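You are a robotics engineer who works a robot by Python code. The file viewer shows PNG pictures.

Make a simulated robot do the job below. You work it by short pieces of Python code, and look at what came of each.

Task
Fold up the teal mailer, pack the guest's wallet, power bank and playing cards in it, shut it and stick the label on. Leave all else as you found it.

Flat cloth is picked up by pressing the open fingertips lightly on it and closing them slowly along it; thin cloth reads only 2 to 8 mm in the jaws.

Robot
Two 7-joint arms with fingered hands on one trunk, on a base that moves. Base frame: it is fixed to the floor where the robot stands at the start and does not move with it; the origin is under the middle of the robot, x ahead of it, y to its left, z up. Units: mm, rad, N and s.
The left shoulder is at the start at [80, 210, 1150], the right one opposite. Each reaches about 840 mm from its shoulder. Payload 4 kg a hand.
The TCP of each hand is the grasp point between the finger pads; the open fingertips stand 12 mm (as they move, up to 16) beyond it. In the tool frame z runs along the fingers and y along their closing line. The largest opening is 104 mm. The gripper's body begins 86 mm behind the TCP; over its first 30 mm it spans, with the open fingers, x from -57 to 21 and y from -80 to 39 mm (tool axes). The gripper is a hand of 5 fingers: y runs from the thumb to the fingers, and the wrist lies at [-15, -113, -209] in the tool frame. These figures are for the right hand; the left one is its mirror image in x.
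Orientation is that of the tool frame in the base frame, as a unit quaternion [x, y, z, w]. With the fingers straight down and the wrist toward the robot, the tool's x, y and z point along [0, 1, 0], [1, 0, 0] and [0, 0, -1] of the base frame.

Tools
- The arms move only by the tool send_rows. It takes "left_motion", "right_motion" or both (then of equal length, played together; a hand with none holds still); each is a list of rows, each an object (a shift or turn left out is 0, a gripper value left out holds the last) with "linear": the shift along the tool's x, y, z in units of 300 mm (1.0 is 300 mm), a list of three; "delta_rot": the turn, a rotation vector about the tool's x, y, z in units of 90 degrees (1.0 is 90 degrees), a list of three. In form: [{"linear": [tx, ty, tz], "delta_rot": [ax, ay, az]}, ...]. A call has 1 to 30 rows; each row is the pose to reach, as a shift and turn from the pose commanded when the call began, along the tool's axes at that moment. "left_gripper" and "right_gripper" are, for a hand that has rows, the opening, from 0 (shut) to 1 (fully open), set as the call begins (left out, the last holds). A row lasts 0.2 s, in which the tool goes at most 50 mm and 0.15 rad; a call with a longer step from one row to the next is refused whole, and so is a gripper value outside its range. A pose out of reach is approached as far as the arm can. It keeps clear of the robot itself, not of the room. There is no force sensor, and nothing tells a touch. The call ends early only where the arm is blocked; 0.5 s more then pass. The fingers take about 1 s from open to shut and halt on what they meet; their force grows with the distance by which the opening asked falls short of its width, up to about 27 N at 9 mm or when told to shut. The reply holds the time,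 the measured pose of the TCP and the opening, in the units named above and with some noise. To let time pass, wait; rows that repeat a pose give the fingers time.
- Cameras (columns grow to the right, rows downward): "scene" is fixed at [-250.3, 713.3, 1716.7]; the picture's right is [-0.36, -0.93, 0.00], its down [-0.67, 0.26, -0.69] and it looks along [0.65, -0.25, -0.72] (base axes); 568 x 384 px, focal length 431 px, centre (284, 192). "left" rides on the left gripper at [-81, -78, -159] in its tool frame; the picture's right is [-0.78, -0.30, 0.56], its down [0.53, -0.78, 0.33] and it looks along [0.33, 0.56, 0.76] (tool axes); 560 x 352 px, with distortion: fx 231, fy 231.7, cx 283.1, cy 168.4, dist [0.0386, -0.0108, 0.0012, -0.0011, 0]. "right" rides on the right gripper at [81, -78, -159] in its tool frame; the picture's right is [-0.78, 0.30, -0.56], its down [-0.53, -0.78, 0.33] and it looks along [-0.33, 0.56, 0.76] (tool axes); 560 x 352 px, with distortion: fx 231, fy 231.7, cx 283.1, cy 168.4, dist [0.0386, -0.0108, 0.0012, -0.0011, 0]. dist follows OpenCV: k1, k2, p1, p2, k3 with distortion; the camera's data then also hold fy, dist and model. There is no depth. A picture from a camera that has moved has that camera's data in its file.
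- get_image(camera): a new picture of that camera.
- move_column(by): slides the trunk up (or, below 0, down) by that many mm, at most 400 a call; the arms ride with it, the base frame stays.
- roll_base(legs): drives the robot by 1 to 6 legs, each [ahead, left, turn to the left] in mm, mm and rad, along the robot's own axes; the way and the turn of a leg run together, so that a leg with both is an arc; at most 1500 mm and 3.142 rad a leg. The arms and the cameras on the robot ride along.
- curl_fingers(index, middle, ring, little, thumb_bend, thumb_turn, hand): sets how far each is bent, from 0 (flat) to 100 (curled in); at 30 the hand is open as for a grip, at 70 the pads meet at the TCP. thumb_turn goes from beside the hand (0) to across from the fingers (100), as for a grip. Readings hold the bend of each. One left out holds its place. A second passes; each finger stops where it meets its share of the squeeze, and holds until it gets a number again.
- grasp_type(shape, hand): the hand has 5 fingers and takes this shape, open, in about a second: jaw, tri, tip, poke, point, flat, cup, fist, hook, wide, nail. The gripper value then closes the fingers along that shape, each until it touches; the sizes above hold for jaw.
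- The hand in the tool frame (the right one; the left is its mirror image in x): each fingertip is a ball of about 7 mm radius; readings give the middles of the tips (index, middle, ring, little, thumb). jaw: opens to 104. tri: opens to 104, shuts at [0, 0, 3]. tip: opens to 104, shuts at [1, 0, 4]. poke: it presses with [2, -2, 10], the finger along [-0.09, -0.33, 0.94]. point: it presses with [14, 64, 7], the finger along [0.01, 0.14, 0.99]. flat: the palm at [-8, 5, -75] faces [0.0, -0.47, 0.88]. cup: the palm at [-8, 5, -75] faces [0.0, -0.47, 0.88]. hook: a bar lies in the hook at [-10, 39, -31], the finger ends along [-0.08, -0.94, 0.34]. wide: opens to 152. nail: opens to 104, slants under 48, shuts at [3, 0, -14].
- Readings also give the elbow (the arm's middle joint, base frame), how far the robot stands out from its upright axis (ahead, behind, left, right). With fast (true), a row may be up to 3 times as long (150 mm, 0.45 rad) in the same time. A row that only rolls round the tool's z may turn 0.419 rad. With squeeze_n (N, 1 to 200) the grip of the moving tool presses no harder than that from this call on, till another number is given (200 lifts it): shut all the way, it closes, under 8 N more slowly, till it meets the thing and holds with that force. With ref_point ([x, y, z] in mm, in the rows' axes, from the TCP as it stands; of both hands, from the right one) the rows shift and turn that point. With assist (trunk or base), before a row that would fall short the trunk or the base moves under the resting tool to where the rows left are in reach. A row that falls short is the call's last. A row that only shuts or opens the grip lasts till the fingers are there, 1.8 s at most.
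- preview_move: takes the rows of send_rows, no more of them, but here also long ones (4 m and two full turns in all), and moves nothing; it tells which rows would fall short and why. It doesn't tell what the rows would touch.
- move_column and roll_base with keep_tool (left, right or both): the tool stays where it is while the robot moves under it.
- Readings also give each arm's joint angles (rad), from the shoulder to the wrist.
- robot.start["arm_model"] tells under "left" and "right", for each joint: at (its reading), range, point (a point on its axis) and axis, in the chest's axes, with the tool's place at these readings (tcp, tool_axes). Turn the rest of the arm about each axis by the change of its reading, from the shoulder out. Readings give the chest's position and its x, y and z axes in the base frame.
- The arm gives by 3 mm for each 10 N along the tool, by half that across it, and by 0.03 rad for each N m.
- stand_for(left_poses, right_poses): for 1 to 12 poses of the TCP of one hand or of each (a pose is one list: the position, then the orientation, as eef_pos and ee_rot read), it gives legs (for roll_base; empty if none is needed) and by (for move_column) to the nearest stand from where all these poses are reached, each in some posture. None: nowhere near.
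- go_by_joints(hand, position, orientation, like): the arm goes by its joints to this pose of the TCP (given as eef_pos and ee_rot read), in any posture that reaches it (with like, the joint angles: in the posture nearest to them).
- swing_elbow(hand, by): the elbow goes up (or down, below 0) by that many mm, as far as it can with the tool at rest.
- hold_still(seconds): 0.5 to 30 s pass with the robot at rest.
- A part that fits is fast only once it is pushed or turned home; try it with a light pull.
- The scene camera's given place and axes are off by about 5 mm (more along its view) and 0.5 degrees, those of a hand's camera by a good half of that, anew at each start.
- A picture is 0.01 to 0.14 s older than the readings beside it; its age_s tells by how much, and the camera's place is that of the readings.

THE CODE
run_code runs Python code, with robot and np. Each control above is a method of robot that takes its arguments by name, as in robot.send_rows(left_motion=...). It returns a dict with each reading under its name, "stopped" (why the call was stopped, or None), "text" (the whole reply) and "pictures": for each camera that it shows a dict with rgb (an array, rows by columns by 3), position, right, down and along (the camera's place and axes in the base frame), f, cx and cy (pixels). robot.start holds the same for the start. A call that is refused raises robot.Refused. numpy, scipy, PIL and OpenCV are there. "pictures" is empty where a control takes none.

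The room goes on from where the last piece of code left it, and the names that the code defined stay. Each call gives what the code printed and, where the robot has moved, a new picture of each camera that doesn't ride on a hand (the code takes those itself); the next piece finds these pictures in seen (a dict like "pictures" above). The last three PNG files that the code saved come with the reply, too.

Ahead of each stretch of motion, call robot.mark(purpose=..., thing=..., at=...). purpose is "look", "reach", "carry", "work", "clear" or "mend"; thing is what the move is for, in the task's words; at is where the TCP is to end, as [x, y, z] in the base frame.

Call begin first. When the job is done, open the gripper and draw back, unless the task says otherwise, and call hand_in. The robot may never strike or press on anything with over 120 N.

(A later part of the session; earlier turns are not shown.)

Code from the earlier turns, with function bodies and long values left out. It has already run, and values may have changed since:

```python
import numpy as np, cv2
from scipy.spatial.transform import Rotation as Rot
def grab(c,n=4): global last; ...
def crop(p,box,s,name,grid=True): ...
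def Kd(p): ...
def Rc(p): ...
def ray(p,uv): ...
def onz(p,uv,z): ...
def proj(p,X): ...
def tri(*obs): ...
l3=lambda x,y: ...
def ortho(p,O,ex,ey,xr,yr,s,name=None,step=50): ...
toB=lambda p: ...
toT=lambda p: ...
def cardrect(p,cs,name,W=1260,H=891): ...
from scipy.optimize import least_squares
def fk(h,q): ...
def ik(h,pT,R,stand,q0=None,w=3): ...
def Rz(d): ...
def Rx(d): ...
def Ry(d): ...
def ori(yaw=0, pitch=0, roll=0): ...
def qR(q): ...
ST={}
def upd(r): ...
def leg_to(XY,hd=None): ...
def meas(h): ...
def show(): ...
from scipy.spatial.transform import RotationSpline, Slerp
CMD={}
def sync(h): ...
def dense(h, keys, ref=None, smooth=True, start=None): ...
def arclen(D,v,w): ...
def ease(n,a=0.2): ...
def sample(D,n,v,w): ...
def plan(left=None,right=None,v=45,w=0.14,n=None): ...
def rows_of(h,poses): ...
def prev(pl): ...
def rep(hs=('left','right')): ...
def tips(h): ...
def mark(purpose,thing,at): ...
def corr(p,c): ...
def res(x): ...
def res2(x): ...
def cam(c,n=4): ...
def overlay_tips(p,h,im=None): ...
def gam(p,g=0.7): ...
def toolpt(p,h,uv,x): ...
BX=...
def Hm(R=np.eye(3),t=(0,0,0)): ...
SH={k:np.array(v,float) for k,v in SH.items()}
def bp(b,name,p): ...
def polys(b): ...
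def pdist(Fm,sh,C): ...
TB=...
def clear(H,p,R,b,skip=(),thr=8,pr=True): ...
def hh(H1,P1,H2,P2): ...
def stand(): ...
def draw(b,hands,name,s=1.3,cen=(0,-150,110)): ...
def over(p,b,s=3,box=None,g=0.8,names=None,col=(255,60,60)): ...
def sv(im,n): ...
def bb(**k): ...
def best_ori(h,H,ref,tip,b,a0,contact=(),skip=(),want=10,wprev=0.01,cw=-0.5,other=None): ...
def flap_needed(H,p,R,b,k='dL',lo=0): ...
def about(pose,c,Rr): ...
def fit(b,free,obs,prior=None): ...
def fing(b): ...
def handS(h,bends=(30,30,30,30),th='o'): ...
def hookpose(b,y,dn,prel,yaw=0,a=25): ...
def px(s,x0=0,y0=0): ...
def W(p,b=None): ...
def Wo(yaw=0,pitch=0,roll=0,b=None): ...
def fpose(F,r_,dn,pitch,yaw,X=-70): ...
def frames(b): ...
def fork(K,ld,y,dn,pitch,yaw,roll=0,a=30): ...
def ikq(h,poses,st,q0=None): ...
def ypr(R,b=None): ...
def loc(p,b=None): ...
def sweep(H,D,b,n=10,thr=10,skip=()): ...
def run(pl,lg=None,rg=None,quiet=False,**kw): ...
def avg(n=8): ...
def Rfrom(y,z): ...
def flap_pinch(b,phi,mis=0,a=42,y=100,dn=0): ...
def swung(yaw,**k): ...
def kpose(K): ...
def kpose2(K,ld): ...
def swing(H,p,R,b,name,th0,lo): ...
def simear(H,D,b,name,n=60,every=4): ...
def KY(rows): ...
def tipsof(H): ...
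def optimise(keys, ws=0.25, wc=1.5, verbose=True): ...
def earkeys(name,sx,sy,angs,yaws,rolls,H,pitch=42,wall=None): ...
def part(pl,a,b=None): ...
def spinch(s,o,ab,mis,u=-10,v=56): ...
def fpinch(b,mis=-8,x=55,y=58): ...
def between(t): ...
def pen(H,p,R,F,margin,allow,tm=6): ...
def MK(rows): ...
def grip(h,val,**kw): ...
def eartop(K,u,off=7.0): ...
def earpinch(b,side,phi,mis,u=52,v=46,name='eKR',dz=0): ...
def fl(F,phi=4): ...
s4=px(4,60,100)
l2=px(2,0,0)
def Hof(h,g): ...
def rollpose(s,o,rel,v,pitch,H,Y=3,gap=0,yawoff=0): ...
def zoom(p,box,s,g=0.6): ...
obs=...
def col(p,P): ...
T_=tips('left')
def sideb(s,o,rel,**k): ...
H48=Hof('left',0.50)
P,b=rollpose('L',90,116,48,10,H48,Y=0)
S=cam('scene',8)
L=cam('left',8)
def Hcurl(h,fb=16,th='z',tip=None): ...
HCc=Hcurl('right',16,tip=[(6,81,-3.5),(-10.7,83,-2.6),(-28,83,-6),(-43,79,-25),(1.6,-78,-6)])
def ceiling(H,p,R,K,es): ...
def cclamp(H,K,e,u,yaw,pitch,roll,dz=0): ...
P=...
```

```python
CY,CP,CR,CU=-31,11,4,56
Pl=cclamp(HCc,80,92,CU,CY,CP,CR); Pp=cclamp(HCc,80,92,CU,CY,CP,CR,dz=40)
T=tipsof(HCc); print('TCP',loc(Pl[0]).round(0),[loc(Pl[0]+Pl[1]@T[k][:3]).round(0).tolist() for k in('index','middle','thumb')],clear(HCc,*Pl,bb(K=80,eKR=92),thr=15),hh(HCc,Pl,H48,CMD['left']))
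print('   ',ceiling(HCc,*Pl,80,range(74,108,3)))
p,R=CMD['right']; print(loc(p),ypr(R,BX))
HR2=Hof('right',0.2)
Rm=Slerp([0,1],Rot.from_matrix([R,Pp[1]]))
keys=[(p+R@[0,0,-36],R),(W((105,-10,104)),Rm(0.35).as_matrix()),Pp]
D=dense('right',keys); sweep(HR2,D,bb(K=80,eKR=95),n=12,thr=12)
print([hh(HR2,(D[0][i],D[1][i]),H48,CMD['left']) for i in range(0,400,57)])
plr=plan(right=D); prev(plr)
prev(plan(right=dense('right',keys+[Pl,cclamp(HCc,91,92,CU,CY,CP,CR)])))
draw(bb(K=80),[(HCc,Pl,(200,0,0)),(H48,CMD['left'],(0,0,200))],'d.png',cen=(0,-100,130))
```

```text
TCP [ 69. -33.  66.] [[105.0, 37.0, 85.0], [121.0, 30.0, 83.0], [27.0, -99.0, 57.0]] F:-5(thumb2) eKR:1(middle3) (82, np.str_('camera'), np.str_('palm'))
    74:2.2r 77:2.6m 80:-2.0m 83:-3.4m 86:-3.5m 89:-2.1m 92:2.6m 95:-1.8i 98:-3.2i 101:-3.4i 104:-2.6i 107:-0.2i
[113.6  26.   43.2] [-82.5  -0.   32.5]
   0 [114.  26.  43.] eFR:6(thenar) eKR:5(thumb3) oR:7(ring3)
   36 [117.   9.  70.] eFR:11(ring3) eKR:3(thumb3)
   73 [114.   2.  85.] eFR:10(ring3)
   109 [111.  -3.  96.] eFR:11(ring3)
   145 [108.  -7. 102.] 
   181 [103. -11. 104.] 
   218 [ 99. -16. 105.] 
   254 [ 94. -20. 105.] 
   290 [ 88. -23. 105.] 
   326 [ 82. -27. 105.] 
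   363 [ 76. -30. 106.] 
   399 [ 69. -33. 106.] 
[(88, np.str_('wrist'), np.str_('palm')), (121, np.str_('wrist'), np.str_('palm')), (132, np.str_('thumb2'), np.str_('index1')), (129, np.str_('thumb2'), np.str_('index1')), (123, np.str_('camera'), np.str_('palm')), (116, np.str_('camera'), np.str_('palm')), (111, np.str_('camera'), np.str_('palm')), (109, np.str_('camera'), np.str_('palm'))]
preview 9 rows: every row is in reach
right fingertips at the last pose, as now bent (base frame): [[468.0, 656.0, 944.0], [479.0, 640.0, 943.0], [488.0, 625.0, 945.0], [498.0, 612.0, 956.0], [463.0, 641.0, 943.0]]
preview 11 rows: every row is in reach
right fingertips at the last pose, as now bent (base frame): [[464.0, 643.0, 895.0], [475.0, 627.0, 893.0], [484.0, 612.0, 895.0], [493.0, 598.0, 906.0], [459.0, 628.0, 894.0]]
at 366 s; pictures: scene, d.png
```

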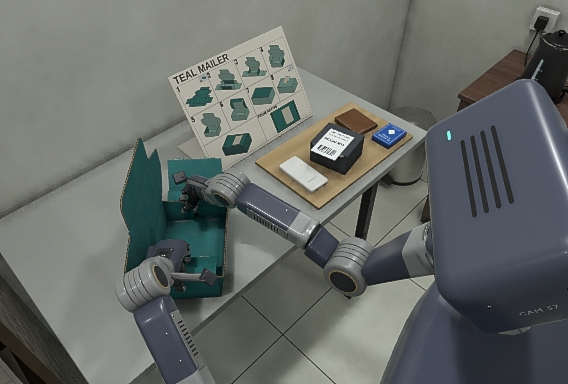

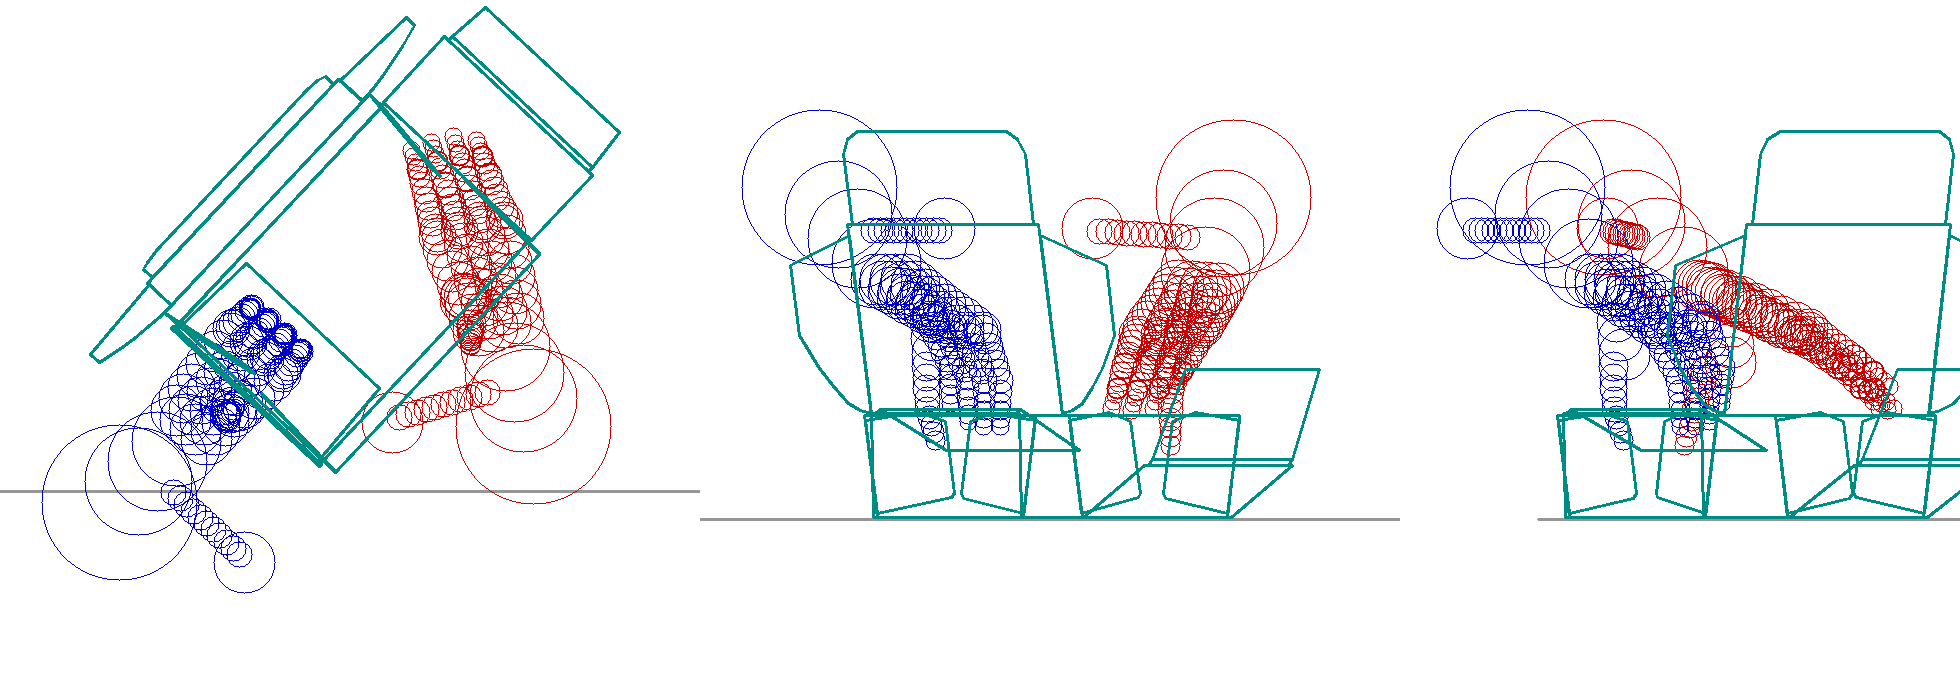

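```python
Pp=(Pl[0]+Rz(BX['yaw'])@[0,-12,40],Pl[1])
keys=[(p+R@[0,0,-36],R),(W((105,-14,104)),Rm(0.35).as_matrix()),Pp]
mark('mend','teal mailer: front and back walls',Pp[0])
grip('right',0.2)
run(plan(right=dense('right',keys)))
r=upd(robot.curl_fingers(index=15,middle=16,ring=16,little=16,thumb_bend=0,thumb_turn=100,hand='right'))
print(ST['right_fingertips'],ST['right_bend'],[loc(t).round(0).tolist() for t in tips('right')]); rep()
BX.update(K=80,eKR=93)
S=cam('scene',6);L=cam('left',6);Rr=cam('right',6)
sv(over(S,BX,4,(60,100,360,384)),'s4.png'); sv(over(L,BX,2),'l2.png'); sv(over(Rr,BX,2),'r2.png')
```

```text
right width 21.7 [63.0, 62.0, 62.0, 62.0, 62.0, 100.0]
right at [ 81.8 -27.6 105.7] err [-0.2  1.9  0.1] rot err deg [0.2 0.1 0.2] w 21.7 elb [ 208.4 -409.8  121. ] q [-0.08, 0.73, -0.13, 1.37, 0.19, -1.25, -0.01]
[[8.0, 68.8, -1.5], [-10.2, 69.0, 2.8], [-28.7, 70.1, -4.7], [-48.1, 62.8, -23.0], [2.4, -77.8, -6.8]] [24.0, 24.0, 23.0, 23.0, 0.0, 96.0] [[98.0, 18.0, 121.0], [114.0, 9.0, 116.0], [130.0, -1.0, 122.0], [142.0, -21.0, 137.0], [27.0, -109.0, 98.0]]
left at [ -63.9 -118.3   70. ] err [1.9 1.7 1.1] rot err deg [-0.1 -0.1  0.1] w 51.1 elb [-232.3 -466.2   91.7] q [0.19, 0.54, -0.34, 1.58, 0.6, -1.36, -0.48]
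right at [ 81.5 -27.9 106. ] err [-0.5  1.6  0.4] rot err deg [0.2 0.1 0.2] w 132.2 elb [ 207.8 -411.   122.6] q [-0.08, 0.73, -0.13, 1.37, 0.19, -1.25, -0.01]
at 371 s; pictures: scene, s4.png, l2.png, r2.png
```

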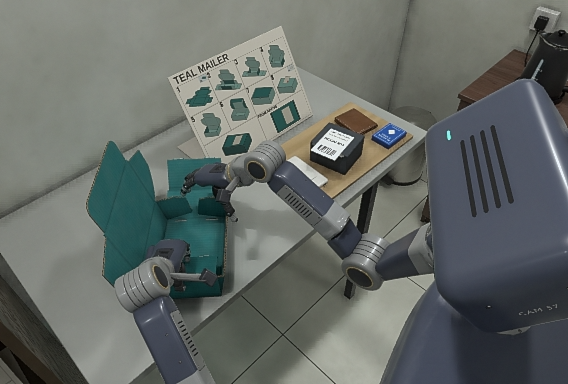

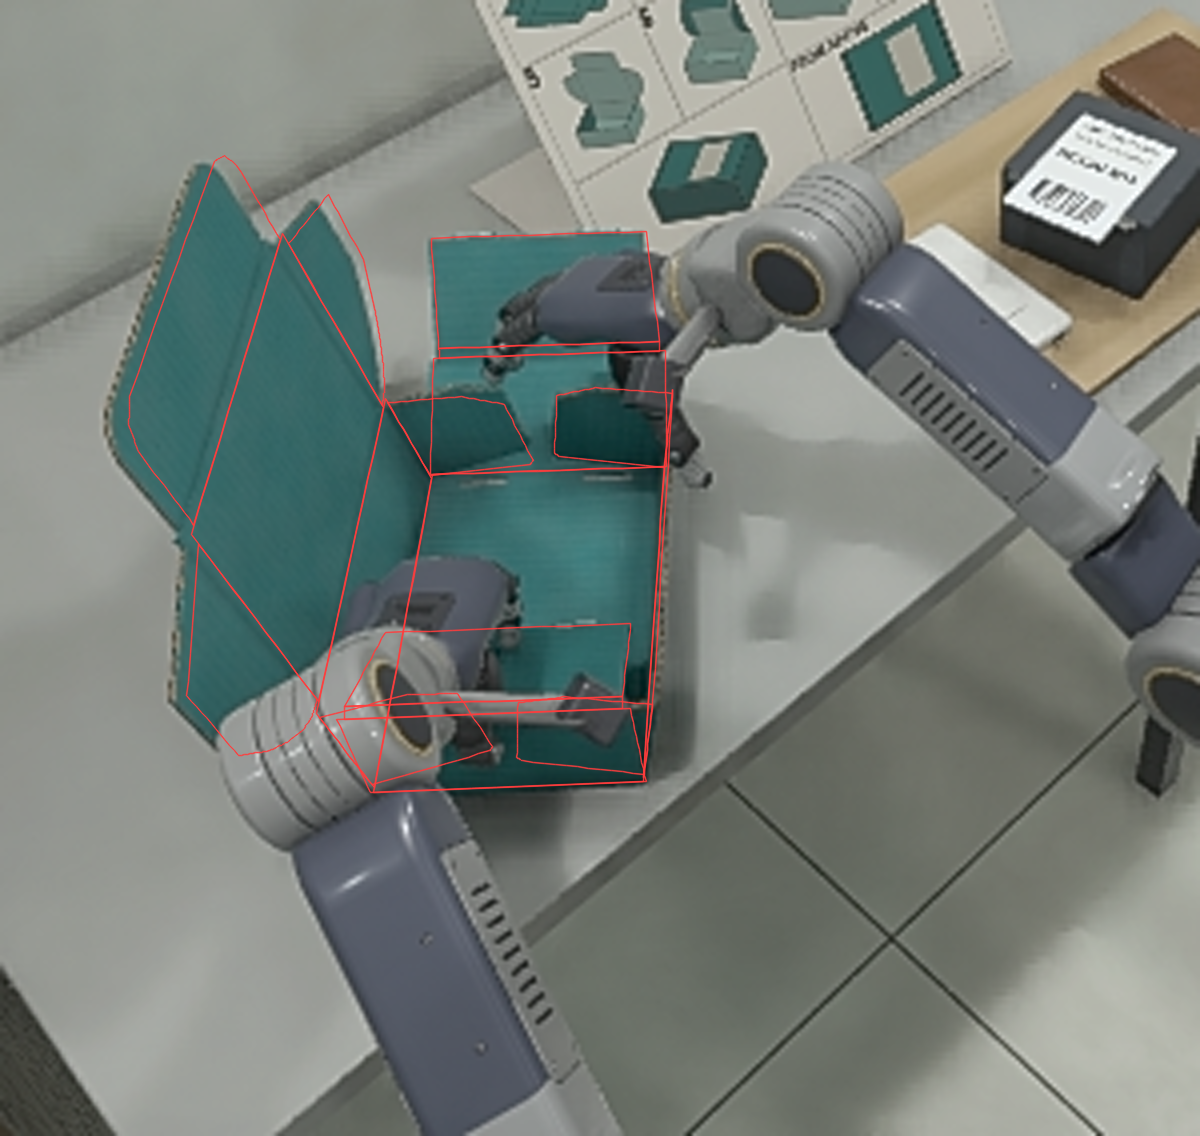

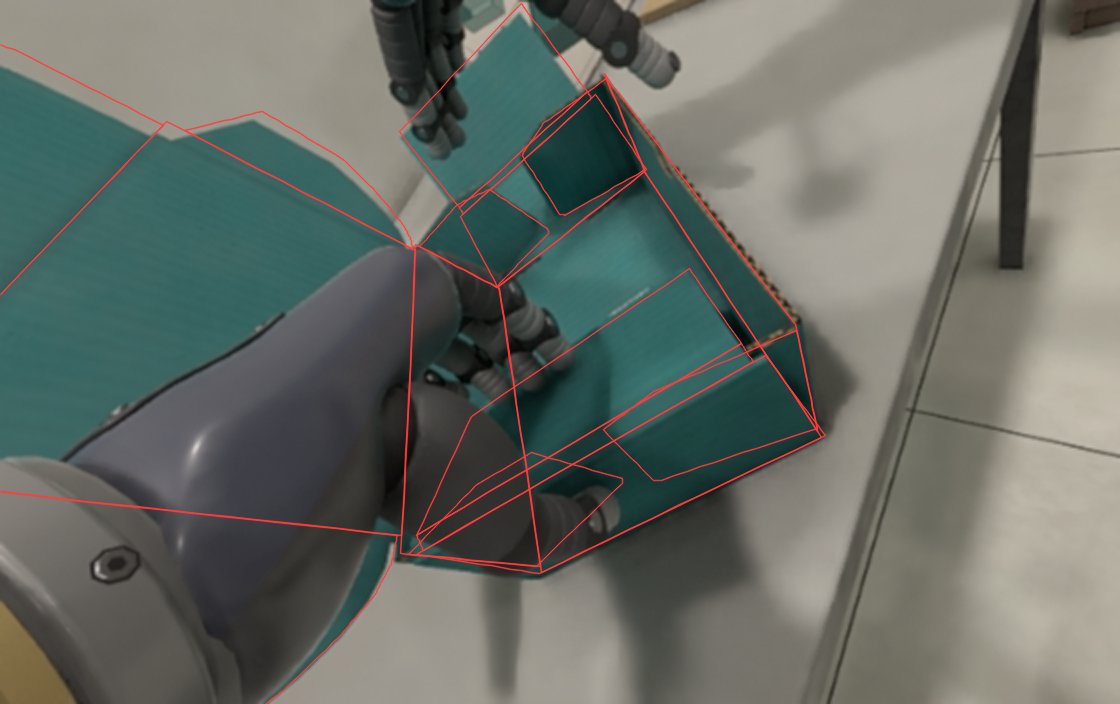

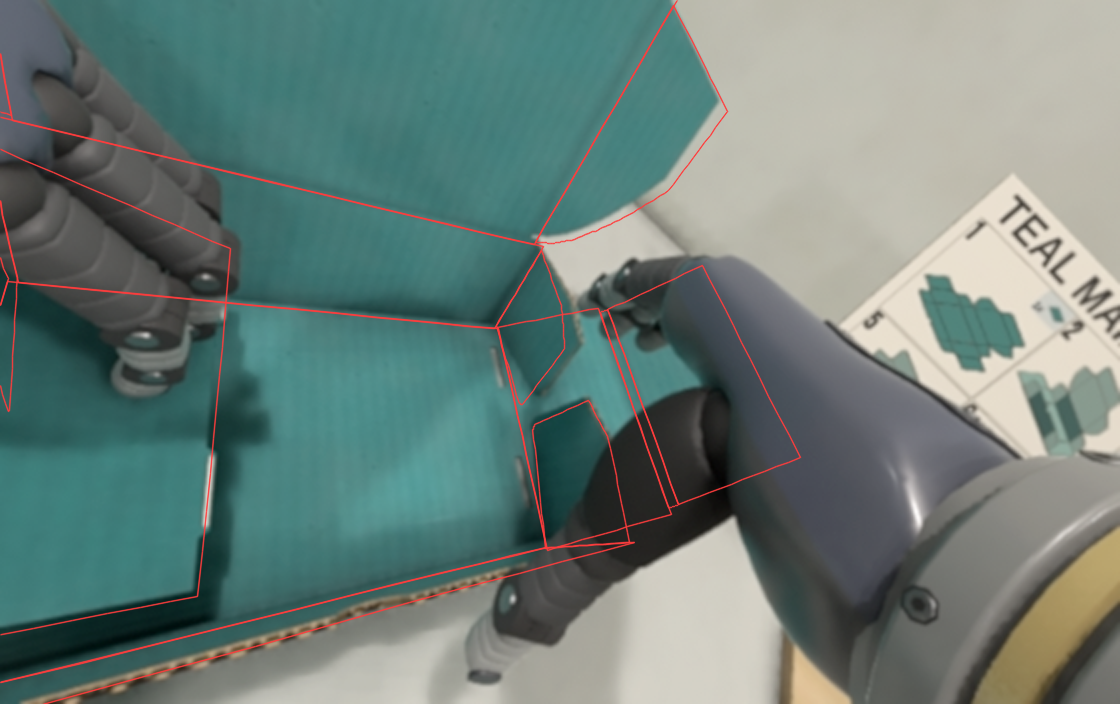

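```python
def tipsnow(h):
    r=robot.preview_move(**{h+'_motion':[{'linear':[0,0,0]}]}); import json
    t=r['text']; P=np.array(json.loads(t[t.index('[['):t.rindex(']]')+2])); P=np.array([toT(q) for q in P]); return P,(P-CMD[h][0])@CMD[h][1]
P_,Tt=tipsnow('right'); print(Tt.round(1),[loc(t).round(0).tolist() for t in P_])
sv(zoom(Rr,(220,100,350,230),8,0.8),'r8.png')
b=fit(BX,['K','eKR'],[(S,'dR',(70,117),s4(313,202)),(S,'dL',(-70,117),s4(172,697)),(Rr,'dR',(70,117),l2(719,101)),(Rr,'eKR',(72,62),l2(581,340)),(Rr,'eKR',(69,3),l2(540,395)),(S,'eKR',(72,62),s4(503,390)),(S,'eKR',(72,6),s4(530,440))])
sv(over(Rr,b,8,(220,100,350,230),names=('eKR','eFR','K')),'r8o.png')
```

```text
[[  8.7  69.6  -1.3]
 [ -9.4  69.5   3.5]
 [-28.1  70.6  -4.8]
 [-47.   63.5 -22.8]
 [  2.5 -77.1  -6.8]] [[97.0, 17.0, 121.0], [113.0, 9.0, 115.0], [129.0, -2.0, 122.0], [141.0, -21.0, 137.0], [26.0, -110.0, 98.0]]
{'K': 77.2, 'eKR': 82.3} rms 0.98
at 371 s; pictures: scene, r8.png, r8o.png
```

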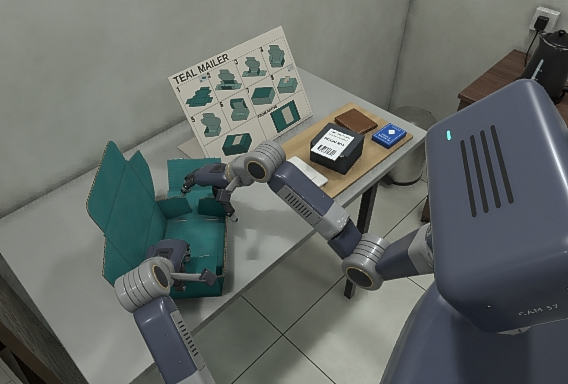

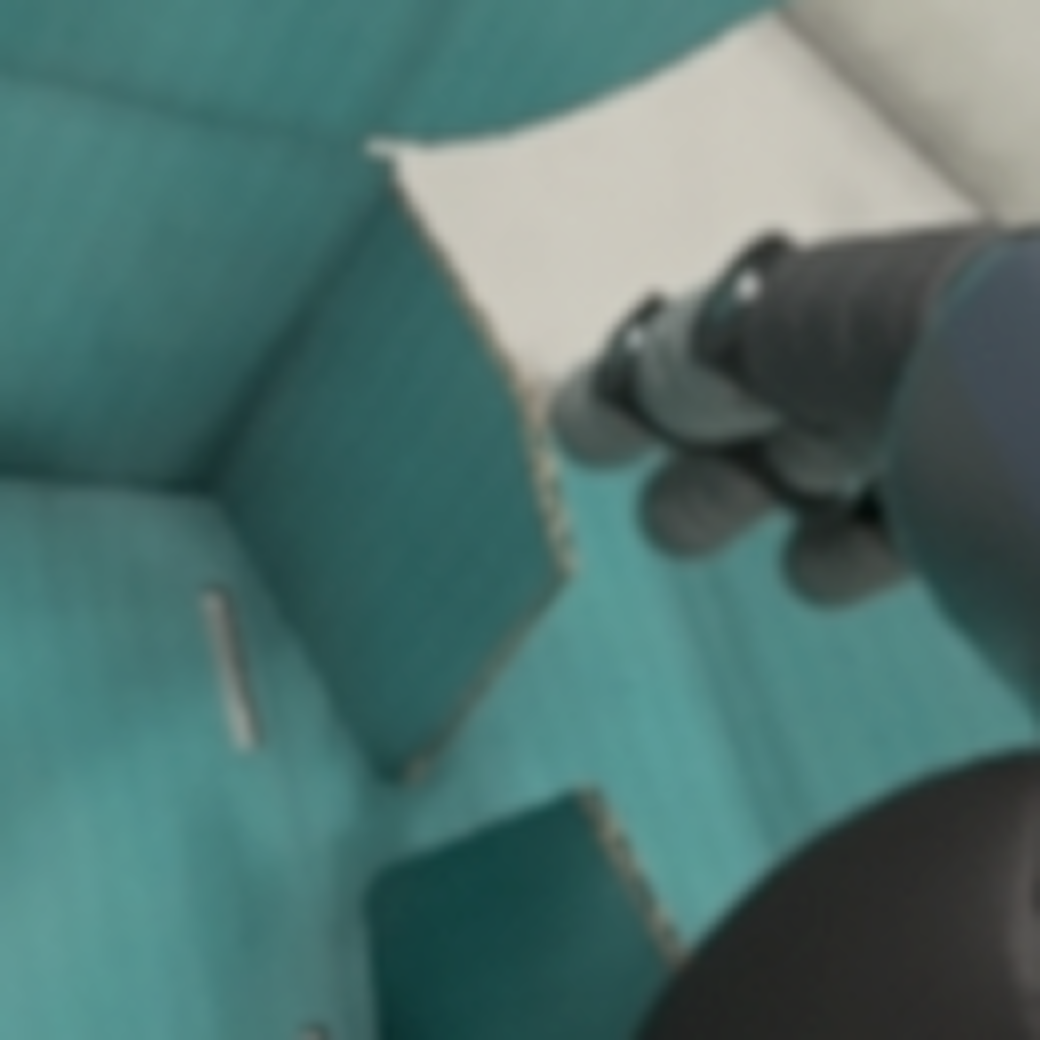

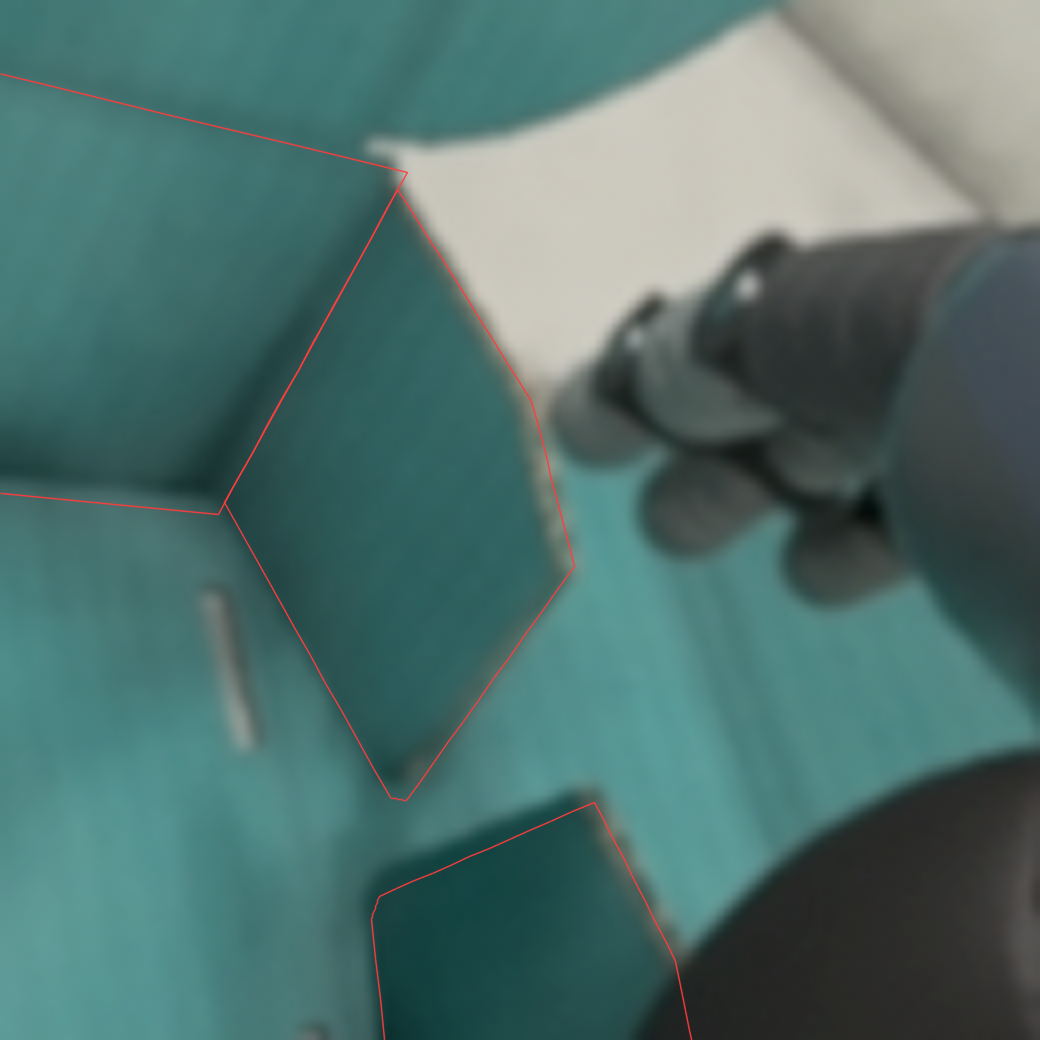

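```python
BX.update(K=77.2,eKR=83)
r=upd(robot.curl_fingers(index=14,middle=15,ring=15,little=15,hand='right'))
print(ST['right_fingertips'],ST['right_bend'])
P_,Tt=tipsnow('right'); print(Tt.round(1))
```

```text
[[8.7, 79.9, -8.8], [-10.1, 84.4, -3.4], [-29.5, 80.4, -9.1], [-47.8, 67.6, -26.4], [2.3, -77.8, -8.1]] [14.0, 15.0, 15.0, 14.0, 0.0, 100.0]
[[  9.6  81.9  -9.1]
 [-11.1  84.7  -2.9]
 [-29.6  81.7  -8.8]
 [-47.7  68.8 -26.9]
 [  2.6 -77.   -7.8]]
at 373 s; pictures: scene
```

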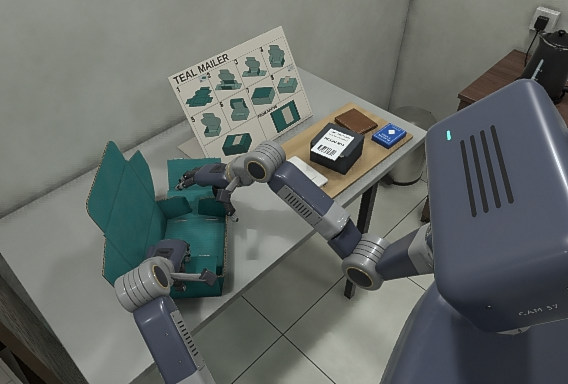

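```python
HCc=Hcurl('right',15,tip=[(9,80.5,-9),(-10.5,84.5,-3),(-29.5,81,-9),(-47.8,68,-26.5),(2.4,-77.5,-8)])
def cclamp(H,K,e,u,yaw,pitch,roll,dz=0,pair=('index','middle')):
    T=tipsof(H); ref=(T[pair[0]][:3]+T[pair[1]][:3])/2; v=np.interp(u,[0,48,72],[75.5,73,62])-1
    c=bp(bb(K=K,eKR=e),'eKR',(u,v,0)); R=Wo(yaw,pitch,roll); return c+[0,0,4.5+dz]-R@ref,R
T=tipsof(HCc)
for pair,yaw,pitch,roll in [(('index','middle'),-31,10,4),(('index','middle'),-31,10,12),(('middle','ring'),-31,10,0),(('middle','ring'),-31,10,-12),(('middle','ring'),-28,10,-15),(('middle','middle'),-31,10,0)]:
    P=cclamp(HCc,77.2,83,58,yaw,pitch,roll,pair=pair)
    print(pair,yaw,pitch,roll,'TCP',loc(P[0]).round(0),[loc(P[0]+P[1]@T[k][:3]).round(0).tolist() for k in('index','middle','ring','thumb')],clear(HCc,*P,BX,thr=15),hh(HCc,P,H48,CMD['left']))
    print('   ',ceiling(HCc,*P,77.2,range(62,104,3)))
```

```text
('index', 'middle') -31 10 4 TCP [ 79. -32.  64.] [[113.0, 38.0, 88.0], [132.0, 33.0, 81.0], [146.0, 19.0, 85.0], [36.0, -98.0, 59.0]] F:-6(thumb3) eKR:1(middle3) (84, np.str_('camera'), np.str_('palm'))
    62:17.6r 65:7.4r 68:-1.5m 71:-5.2m 74:-6.5m 77:-6.3m 80:-4.3m 83:1.6m 86:0.9i 89:-1.3i 92:-2.1i 95:-1.7i 98:0.1i 101:7.3i
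('index', 'middle') -31 10 12 TCP [ 77. -31.  65.] [[113.0, 38.0, 89.0], [131.0, 33.0, 80.0], [146.0, 19.0, 81.0], [33.0, -96.0, 60.0]] F:-7(thumb3) eKR:0(middle3) (103, np.str_('camera'), np.str_('palm'))
    62:13.5r 65:2.9r 68:-2.0m 71:-6.4m 74:-7.8m 77:-7.8m 80:-6.1m 83:0.4m 86:1.8i 89:-0.2i 92:-0.7i 95:-0.1i 98:1.9i 101:11.3i
('middle', 'ring') -31 10 0 TCP [ 63. -23.  64.] [[96.0, 48.0, 87.0], [115.0, 42.0, 82.0], [129.0, 28.0, 87.0], [21.0, -89.0, 59.0]] F:-9(thumb3) eKR:-2(middle3) (62, np.str_('camera'), np.str_('palm'))
    62:25.0r 65:25.0r 68:25.0r 71:5.8r 74:1.3r 77:-0.0r 80:0.3r 83:-5.9m 86:-8.0m 89:-8.8m 92:-8.6m 95:-7.4m 98:-4.1m 101:3.3m
('middle', 'ring') -31 10 -12 TCP [ 67. -26.  61.] [[96.0, 48.0, 81.0], [116.0, 42.0, 80.0], [128.0, 29.0, 89.0], [26.0, -92.0, 55.0]] F:-10(thumb3) eKR:-2(middle3) (31, np.str_('camera'), np.str_('palm'))
    62:25.0r 65:25.0r 68:25.0r 71:10.6r 74:3.5r 77:1.9r 80:1.9r 83:-8.3m 86:-10.1m 89:-10.7m 92:-10.3m 95:-8.7m 98:-3.5m 101:0.3m
('middle', 'ring') -28 10 -15 TCP [ 72. -29.  60.] [[95.0, 46.0, 79.0], [116.0, 41.0, 79.0], [129.0, 29.0, 90.0], [35.0, -97.0, 54.0]] F:-9(thumb2) eKR:-2(middle3) (35, np.str_('camera'), np.str_('palm'))
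    62:25.0r 65:25.0r 68:25.0r 71:8.8r 74:3.7r 77:2.2r 80:2.3r 83:-8.5m 86:-10.4m 89:-11.0m 92:-10.7m 95:-9.1m 98:-4.2m 101:-0.2m
('middle', 'middle') -31 10 0 TCP [ 70. -30.  67.] [[103.0, 41.0, 90.0], [122.0, 35.0, 84.0], [136.0, 22.0, 90.0], [28.0, -96.0, 61.0]] F:-9(thumb3) eKR:-5(middle3) (71, np.str_('camera'), np.str_('palm'))
    62:25.0r 65:25.0r 68:8.9r 71:5.4r 74:4.7r 77:-1.5m 80:-3.9m 83:-4.6m 86:-4.1m 89:-1.9m 92:4.3m 95:5.1i 98:1.2i 101:-0.0i
at 373 s; pictures: none, as the robot has not moved
```

```python
CY,CP,CR,CU=-31,10,-2,57
Pl=cclamp(HCc,77.2,83.5,CU,CY,CP,CR,dz=0); print(ceiling(HCc,*Pl,77.2,range(68,104,3)))
up=(Pl[0]+Rz(BX['yaw'])@[0,-3,14],Pl[1])
path=[cclamp(HCc,K,e,CU,CY,CP,CR,dz=dz) for K,e,dz in((77.2,83.5,-2.5),(82,85,-3),(87,87.5,-3),(91,89,-3))]
print([loc(P[0]).round(1).tolist() for P in path],hh(HCc,path[-1],H48,CMD['left']))
mark('mend','teal mailer: back wall',path[-1][0])
pa=plan(right=dense('right',[up,path[0]]),v=16); pb=plan(right=dense('right',path[1:],start=path[0]),v=7)
run({'right':pa['right']+pb['right']})
print([loc(t).round(1).tolist() for t in tips('right')],ST['right_bend'])
b=bb(K=91,eKR=89)
S=cam('scene',6);L=cam('left',6);Rr=cam('right',6)
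sv(over(S,b,4,(60,100,360,384)),'s4.png'); sv(over(L,b,2),'l2.png'); sv(over(Rr,b,2),'r2.png')
```

```text
68:-0.3m 71:-4.1m 74:-5.4m 77:-5.3m 80:-3.5m 83:1.9m 86:1.1i 89:-1.9i 92:-3.0i 95:-2.9i 98:-1.7i 101:1.5i
[[80.1, -32.4, 62.0], [78.6, -39.0, 57.9], [76.1, -45.5, 53.5], [74.6, -50.4, 49.6]] (73, np.str_('camera'), np.str_('palm'))
right at [ 89.2 -29.5  49.9] err [-0.6 -0.8  0.3] rot err deg [-0.   0.1  0.1] w 144.5 elb [ 207.3 -436.   106.8] q [-0.08, 0.65, -0.17, 1.32, 0.1, -1.13, -0.03]
[[104.9, 21.5, 72.3], [125.7, 15.2, 68.5], [138.2, 1.3, 73.8], [145.4, -21.2, 89.2], [31.9, -116.4, 43.4]] [13.0, 15.0, 15.0, 14.0, 0.0, 98.0]
at 375 s; pictures: scene, s4.png, l2.png, r2.png
```

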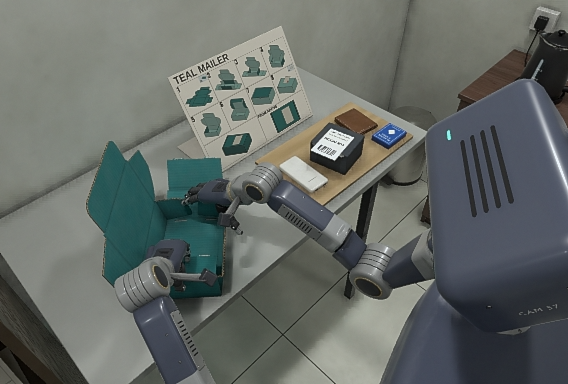

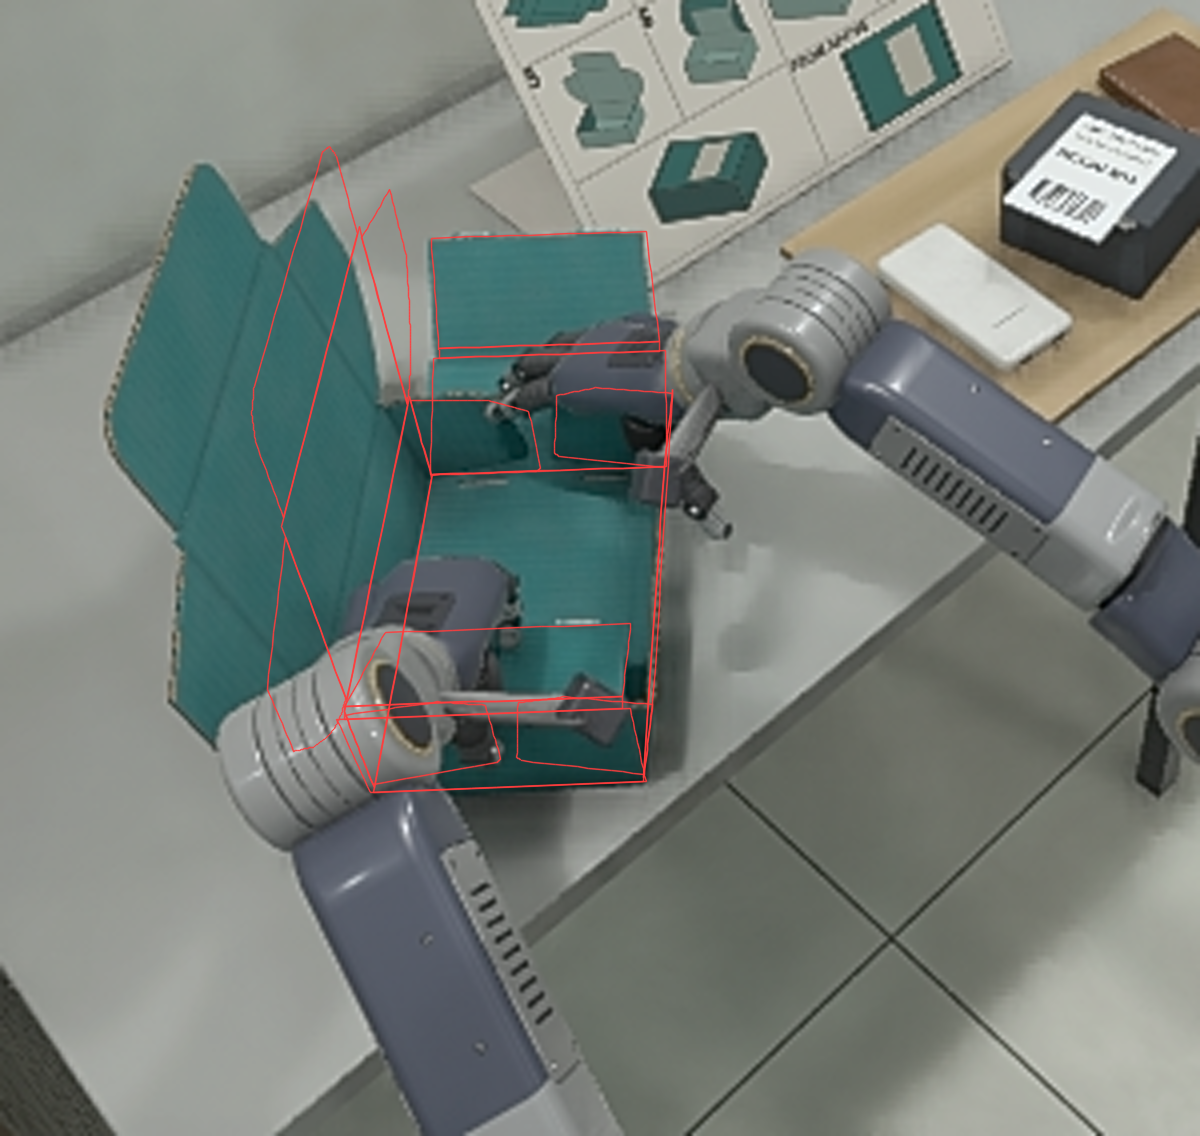

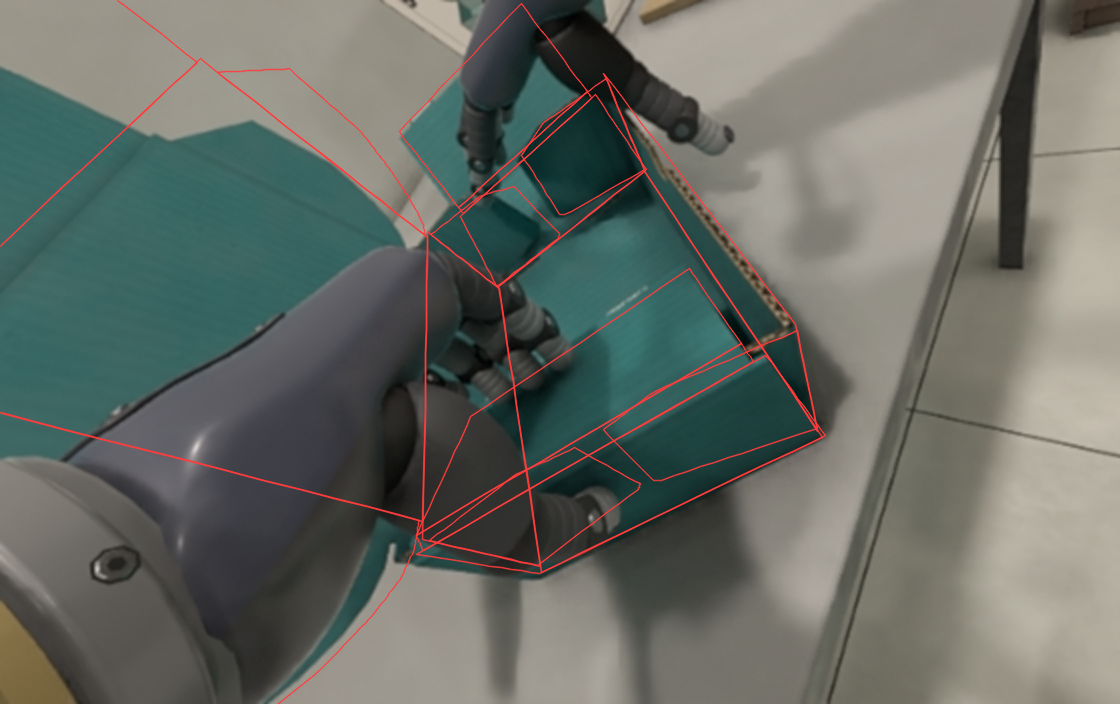

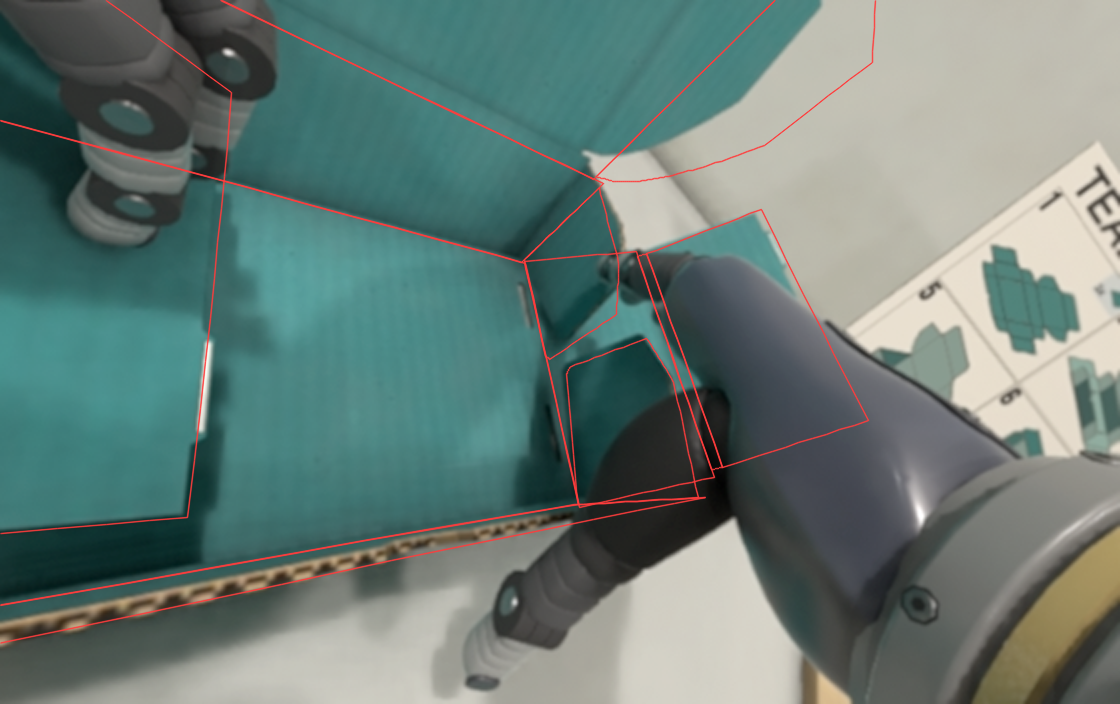

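```python
BX.update(F=82,eKR=86)
p,R=CMD['right']; P1=(p+Rz(BX['yaw'])@[3,23,2],R)
print(clear(HCc,*P1,bb(F=88),thr=12),hh(HCc,P1,H48,CMD['left']))
mark('mend','teal mailer: right back ear',P1[0])
run(plan(right=dense('right',[P1]),v=14))
r=upd(robot.curl_fingers(middle=29,hand='right'))
print([loc(t).round(1).tolist() for t in tips('right')],ST['right_bend'])
S=cam('scene',6);L=cam('left',6);Rr=cam('right',6)
sv(over(S,BX,4,(60,100,360,384)),'s4.png'); sv(over(L,BX,2),'l2.png'); sv(zoom(Rr,(220,80,350,210),8,0.8),'r8.png')
```

```text
F:-6(thumb2) eKR:-5(middle3) (56, np.str_('camera'), np.str_('palm'))
right at [ 75.2 -10.8  50.9] err [ 0.1  0.  -0.7] rot err deg [-0.  -0.1  0.2] w 144.9 elb [ 206.9 -417.6  119.6] q [-0.11, 0.72, -0.18, 1.21, 0.09, -1.09, -0.0]
[[108.9, 44.4, 73.4], [120.9, 25.1, 58.0], [142.2, 24.1, 74.9], [149.4, 1.6, 90.4], [26.2, -89.7, 44.7]] [13.0, 24.0, 15.0, 14.0, 0.0, 92.0]
at 377 s; pictures: scene, s4.png, l2.png, r8.png
```

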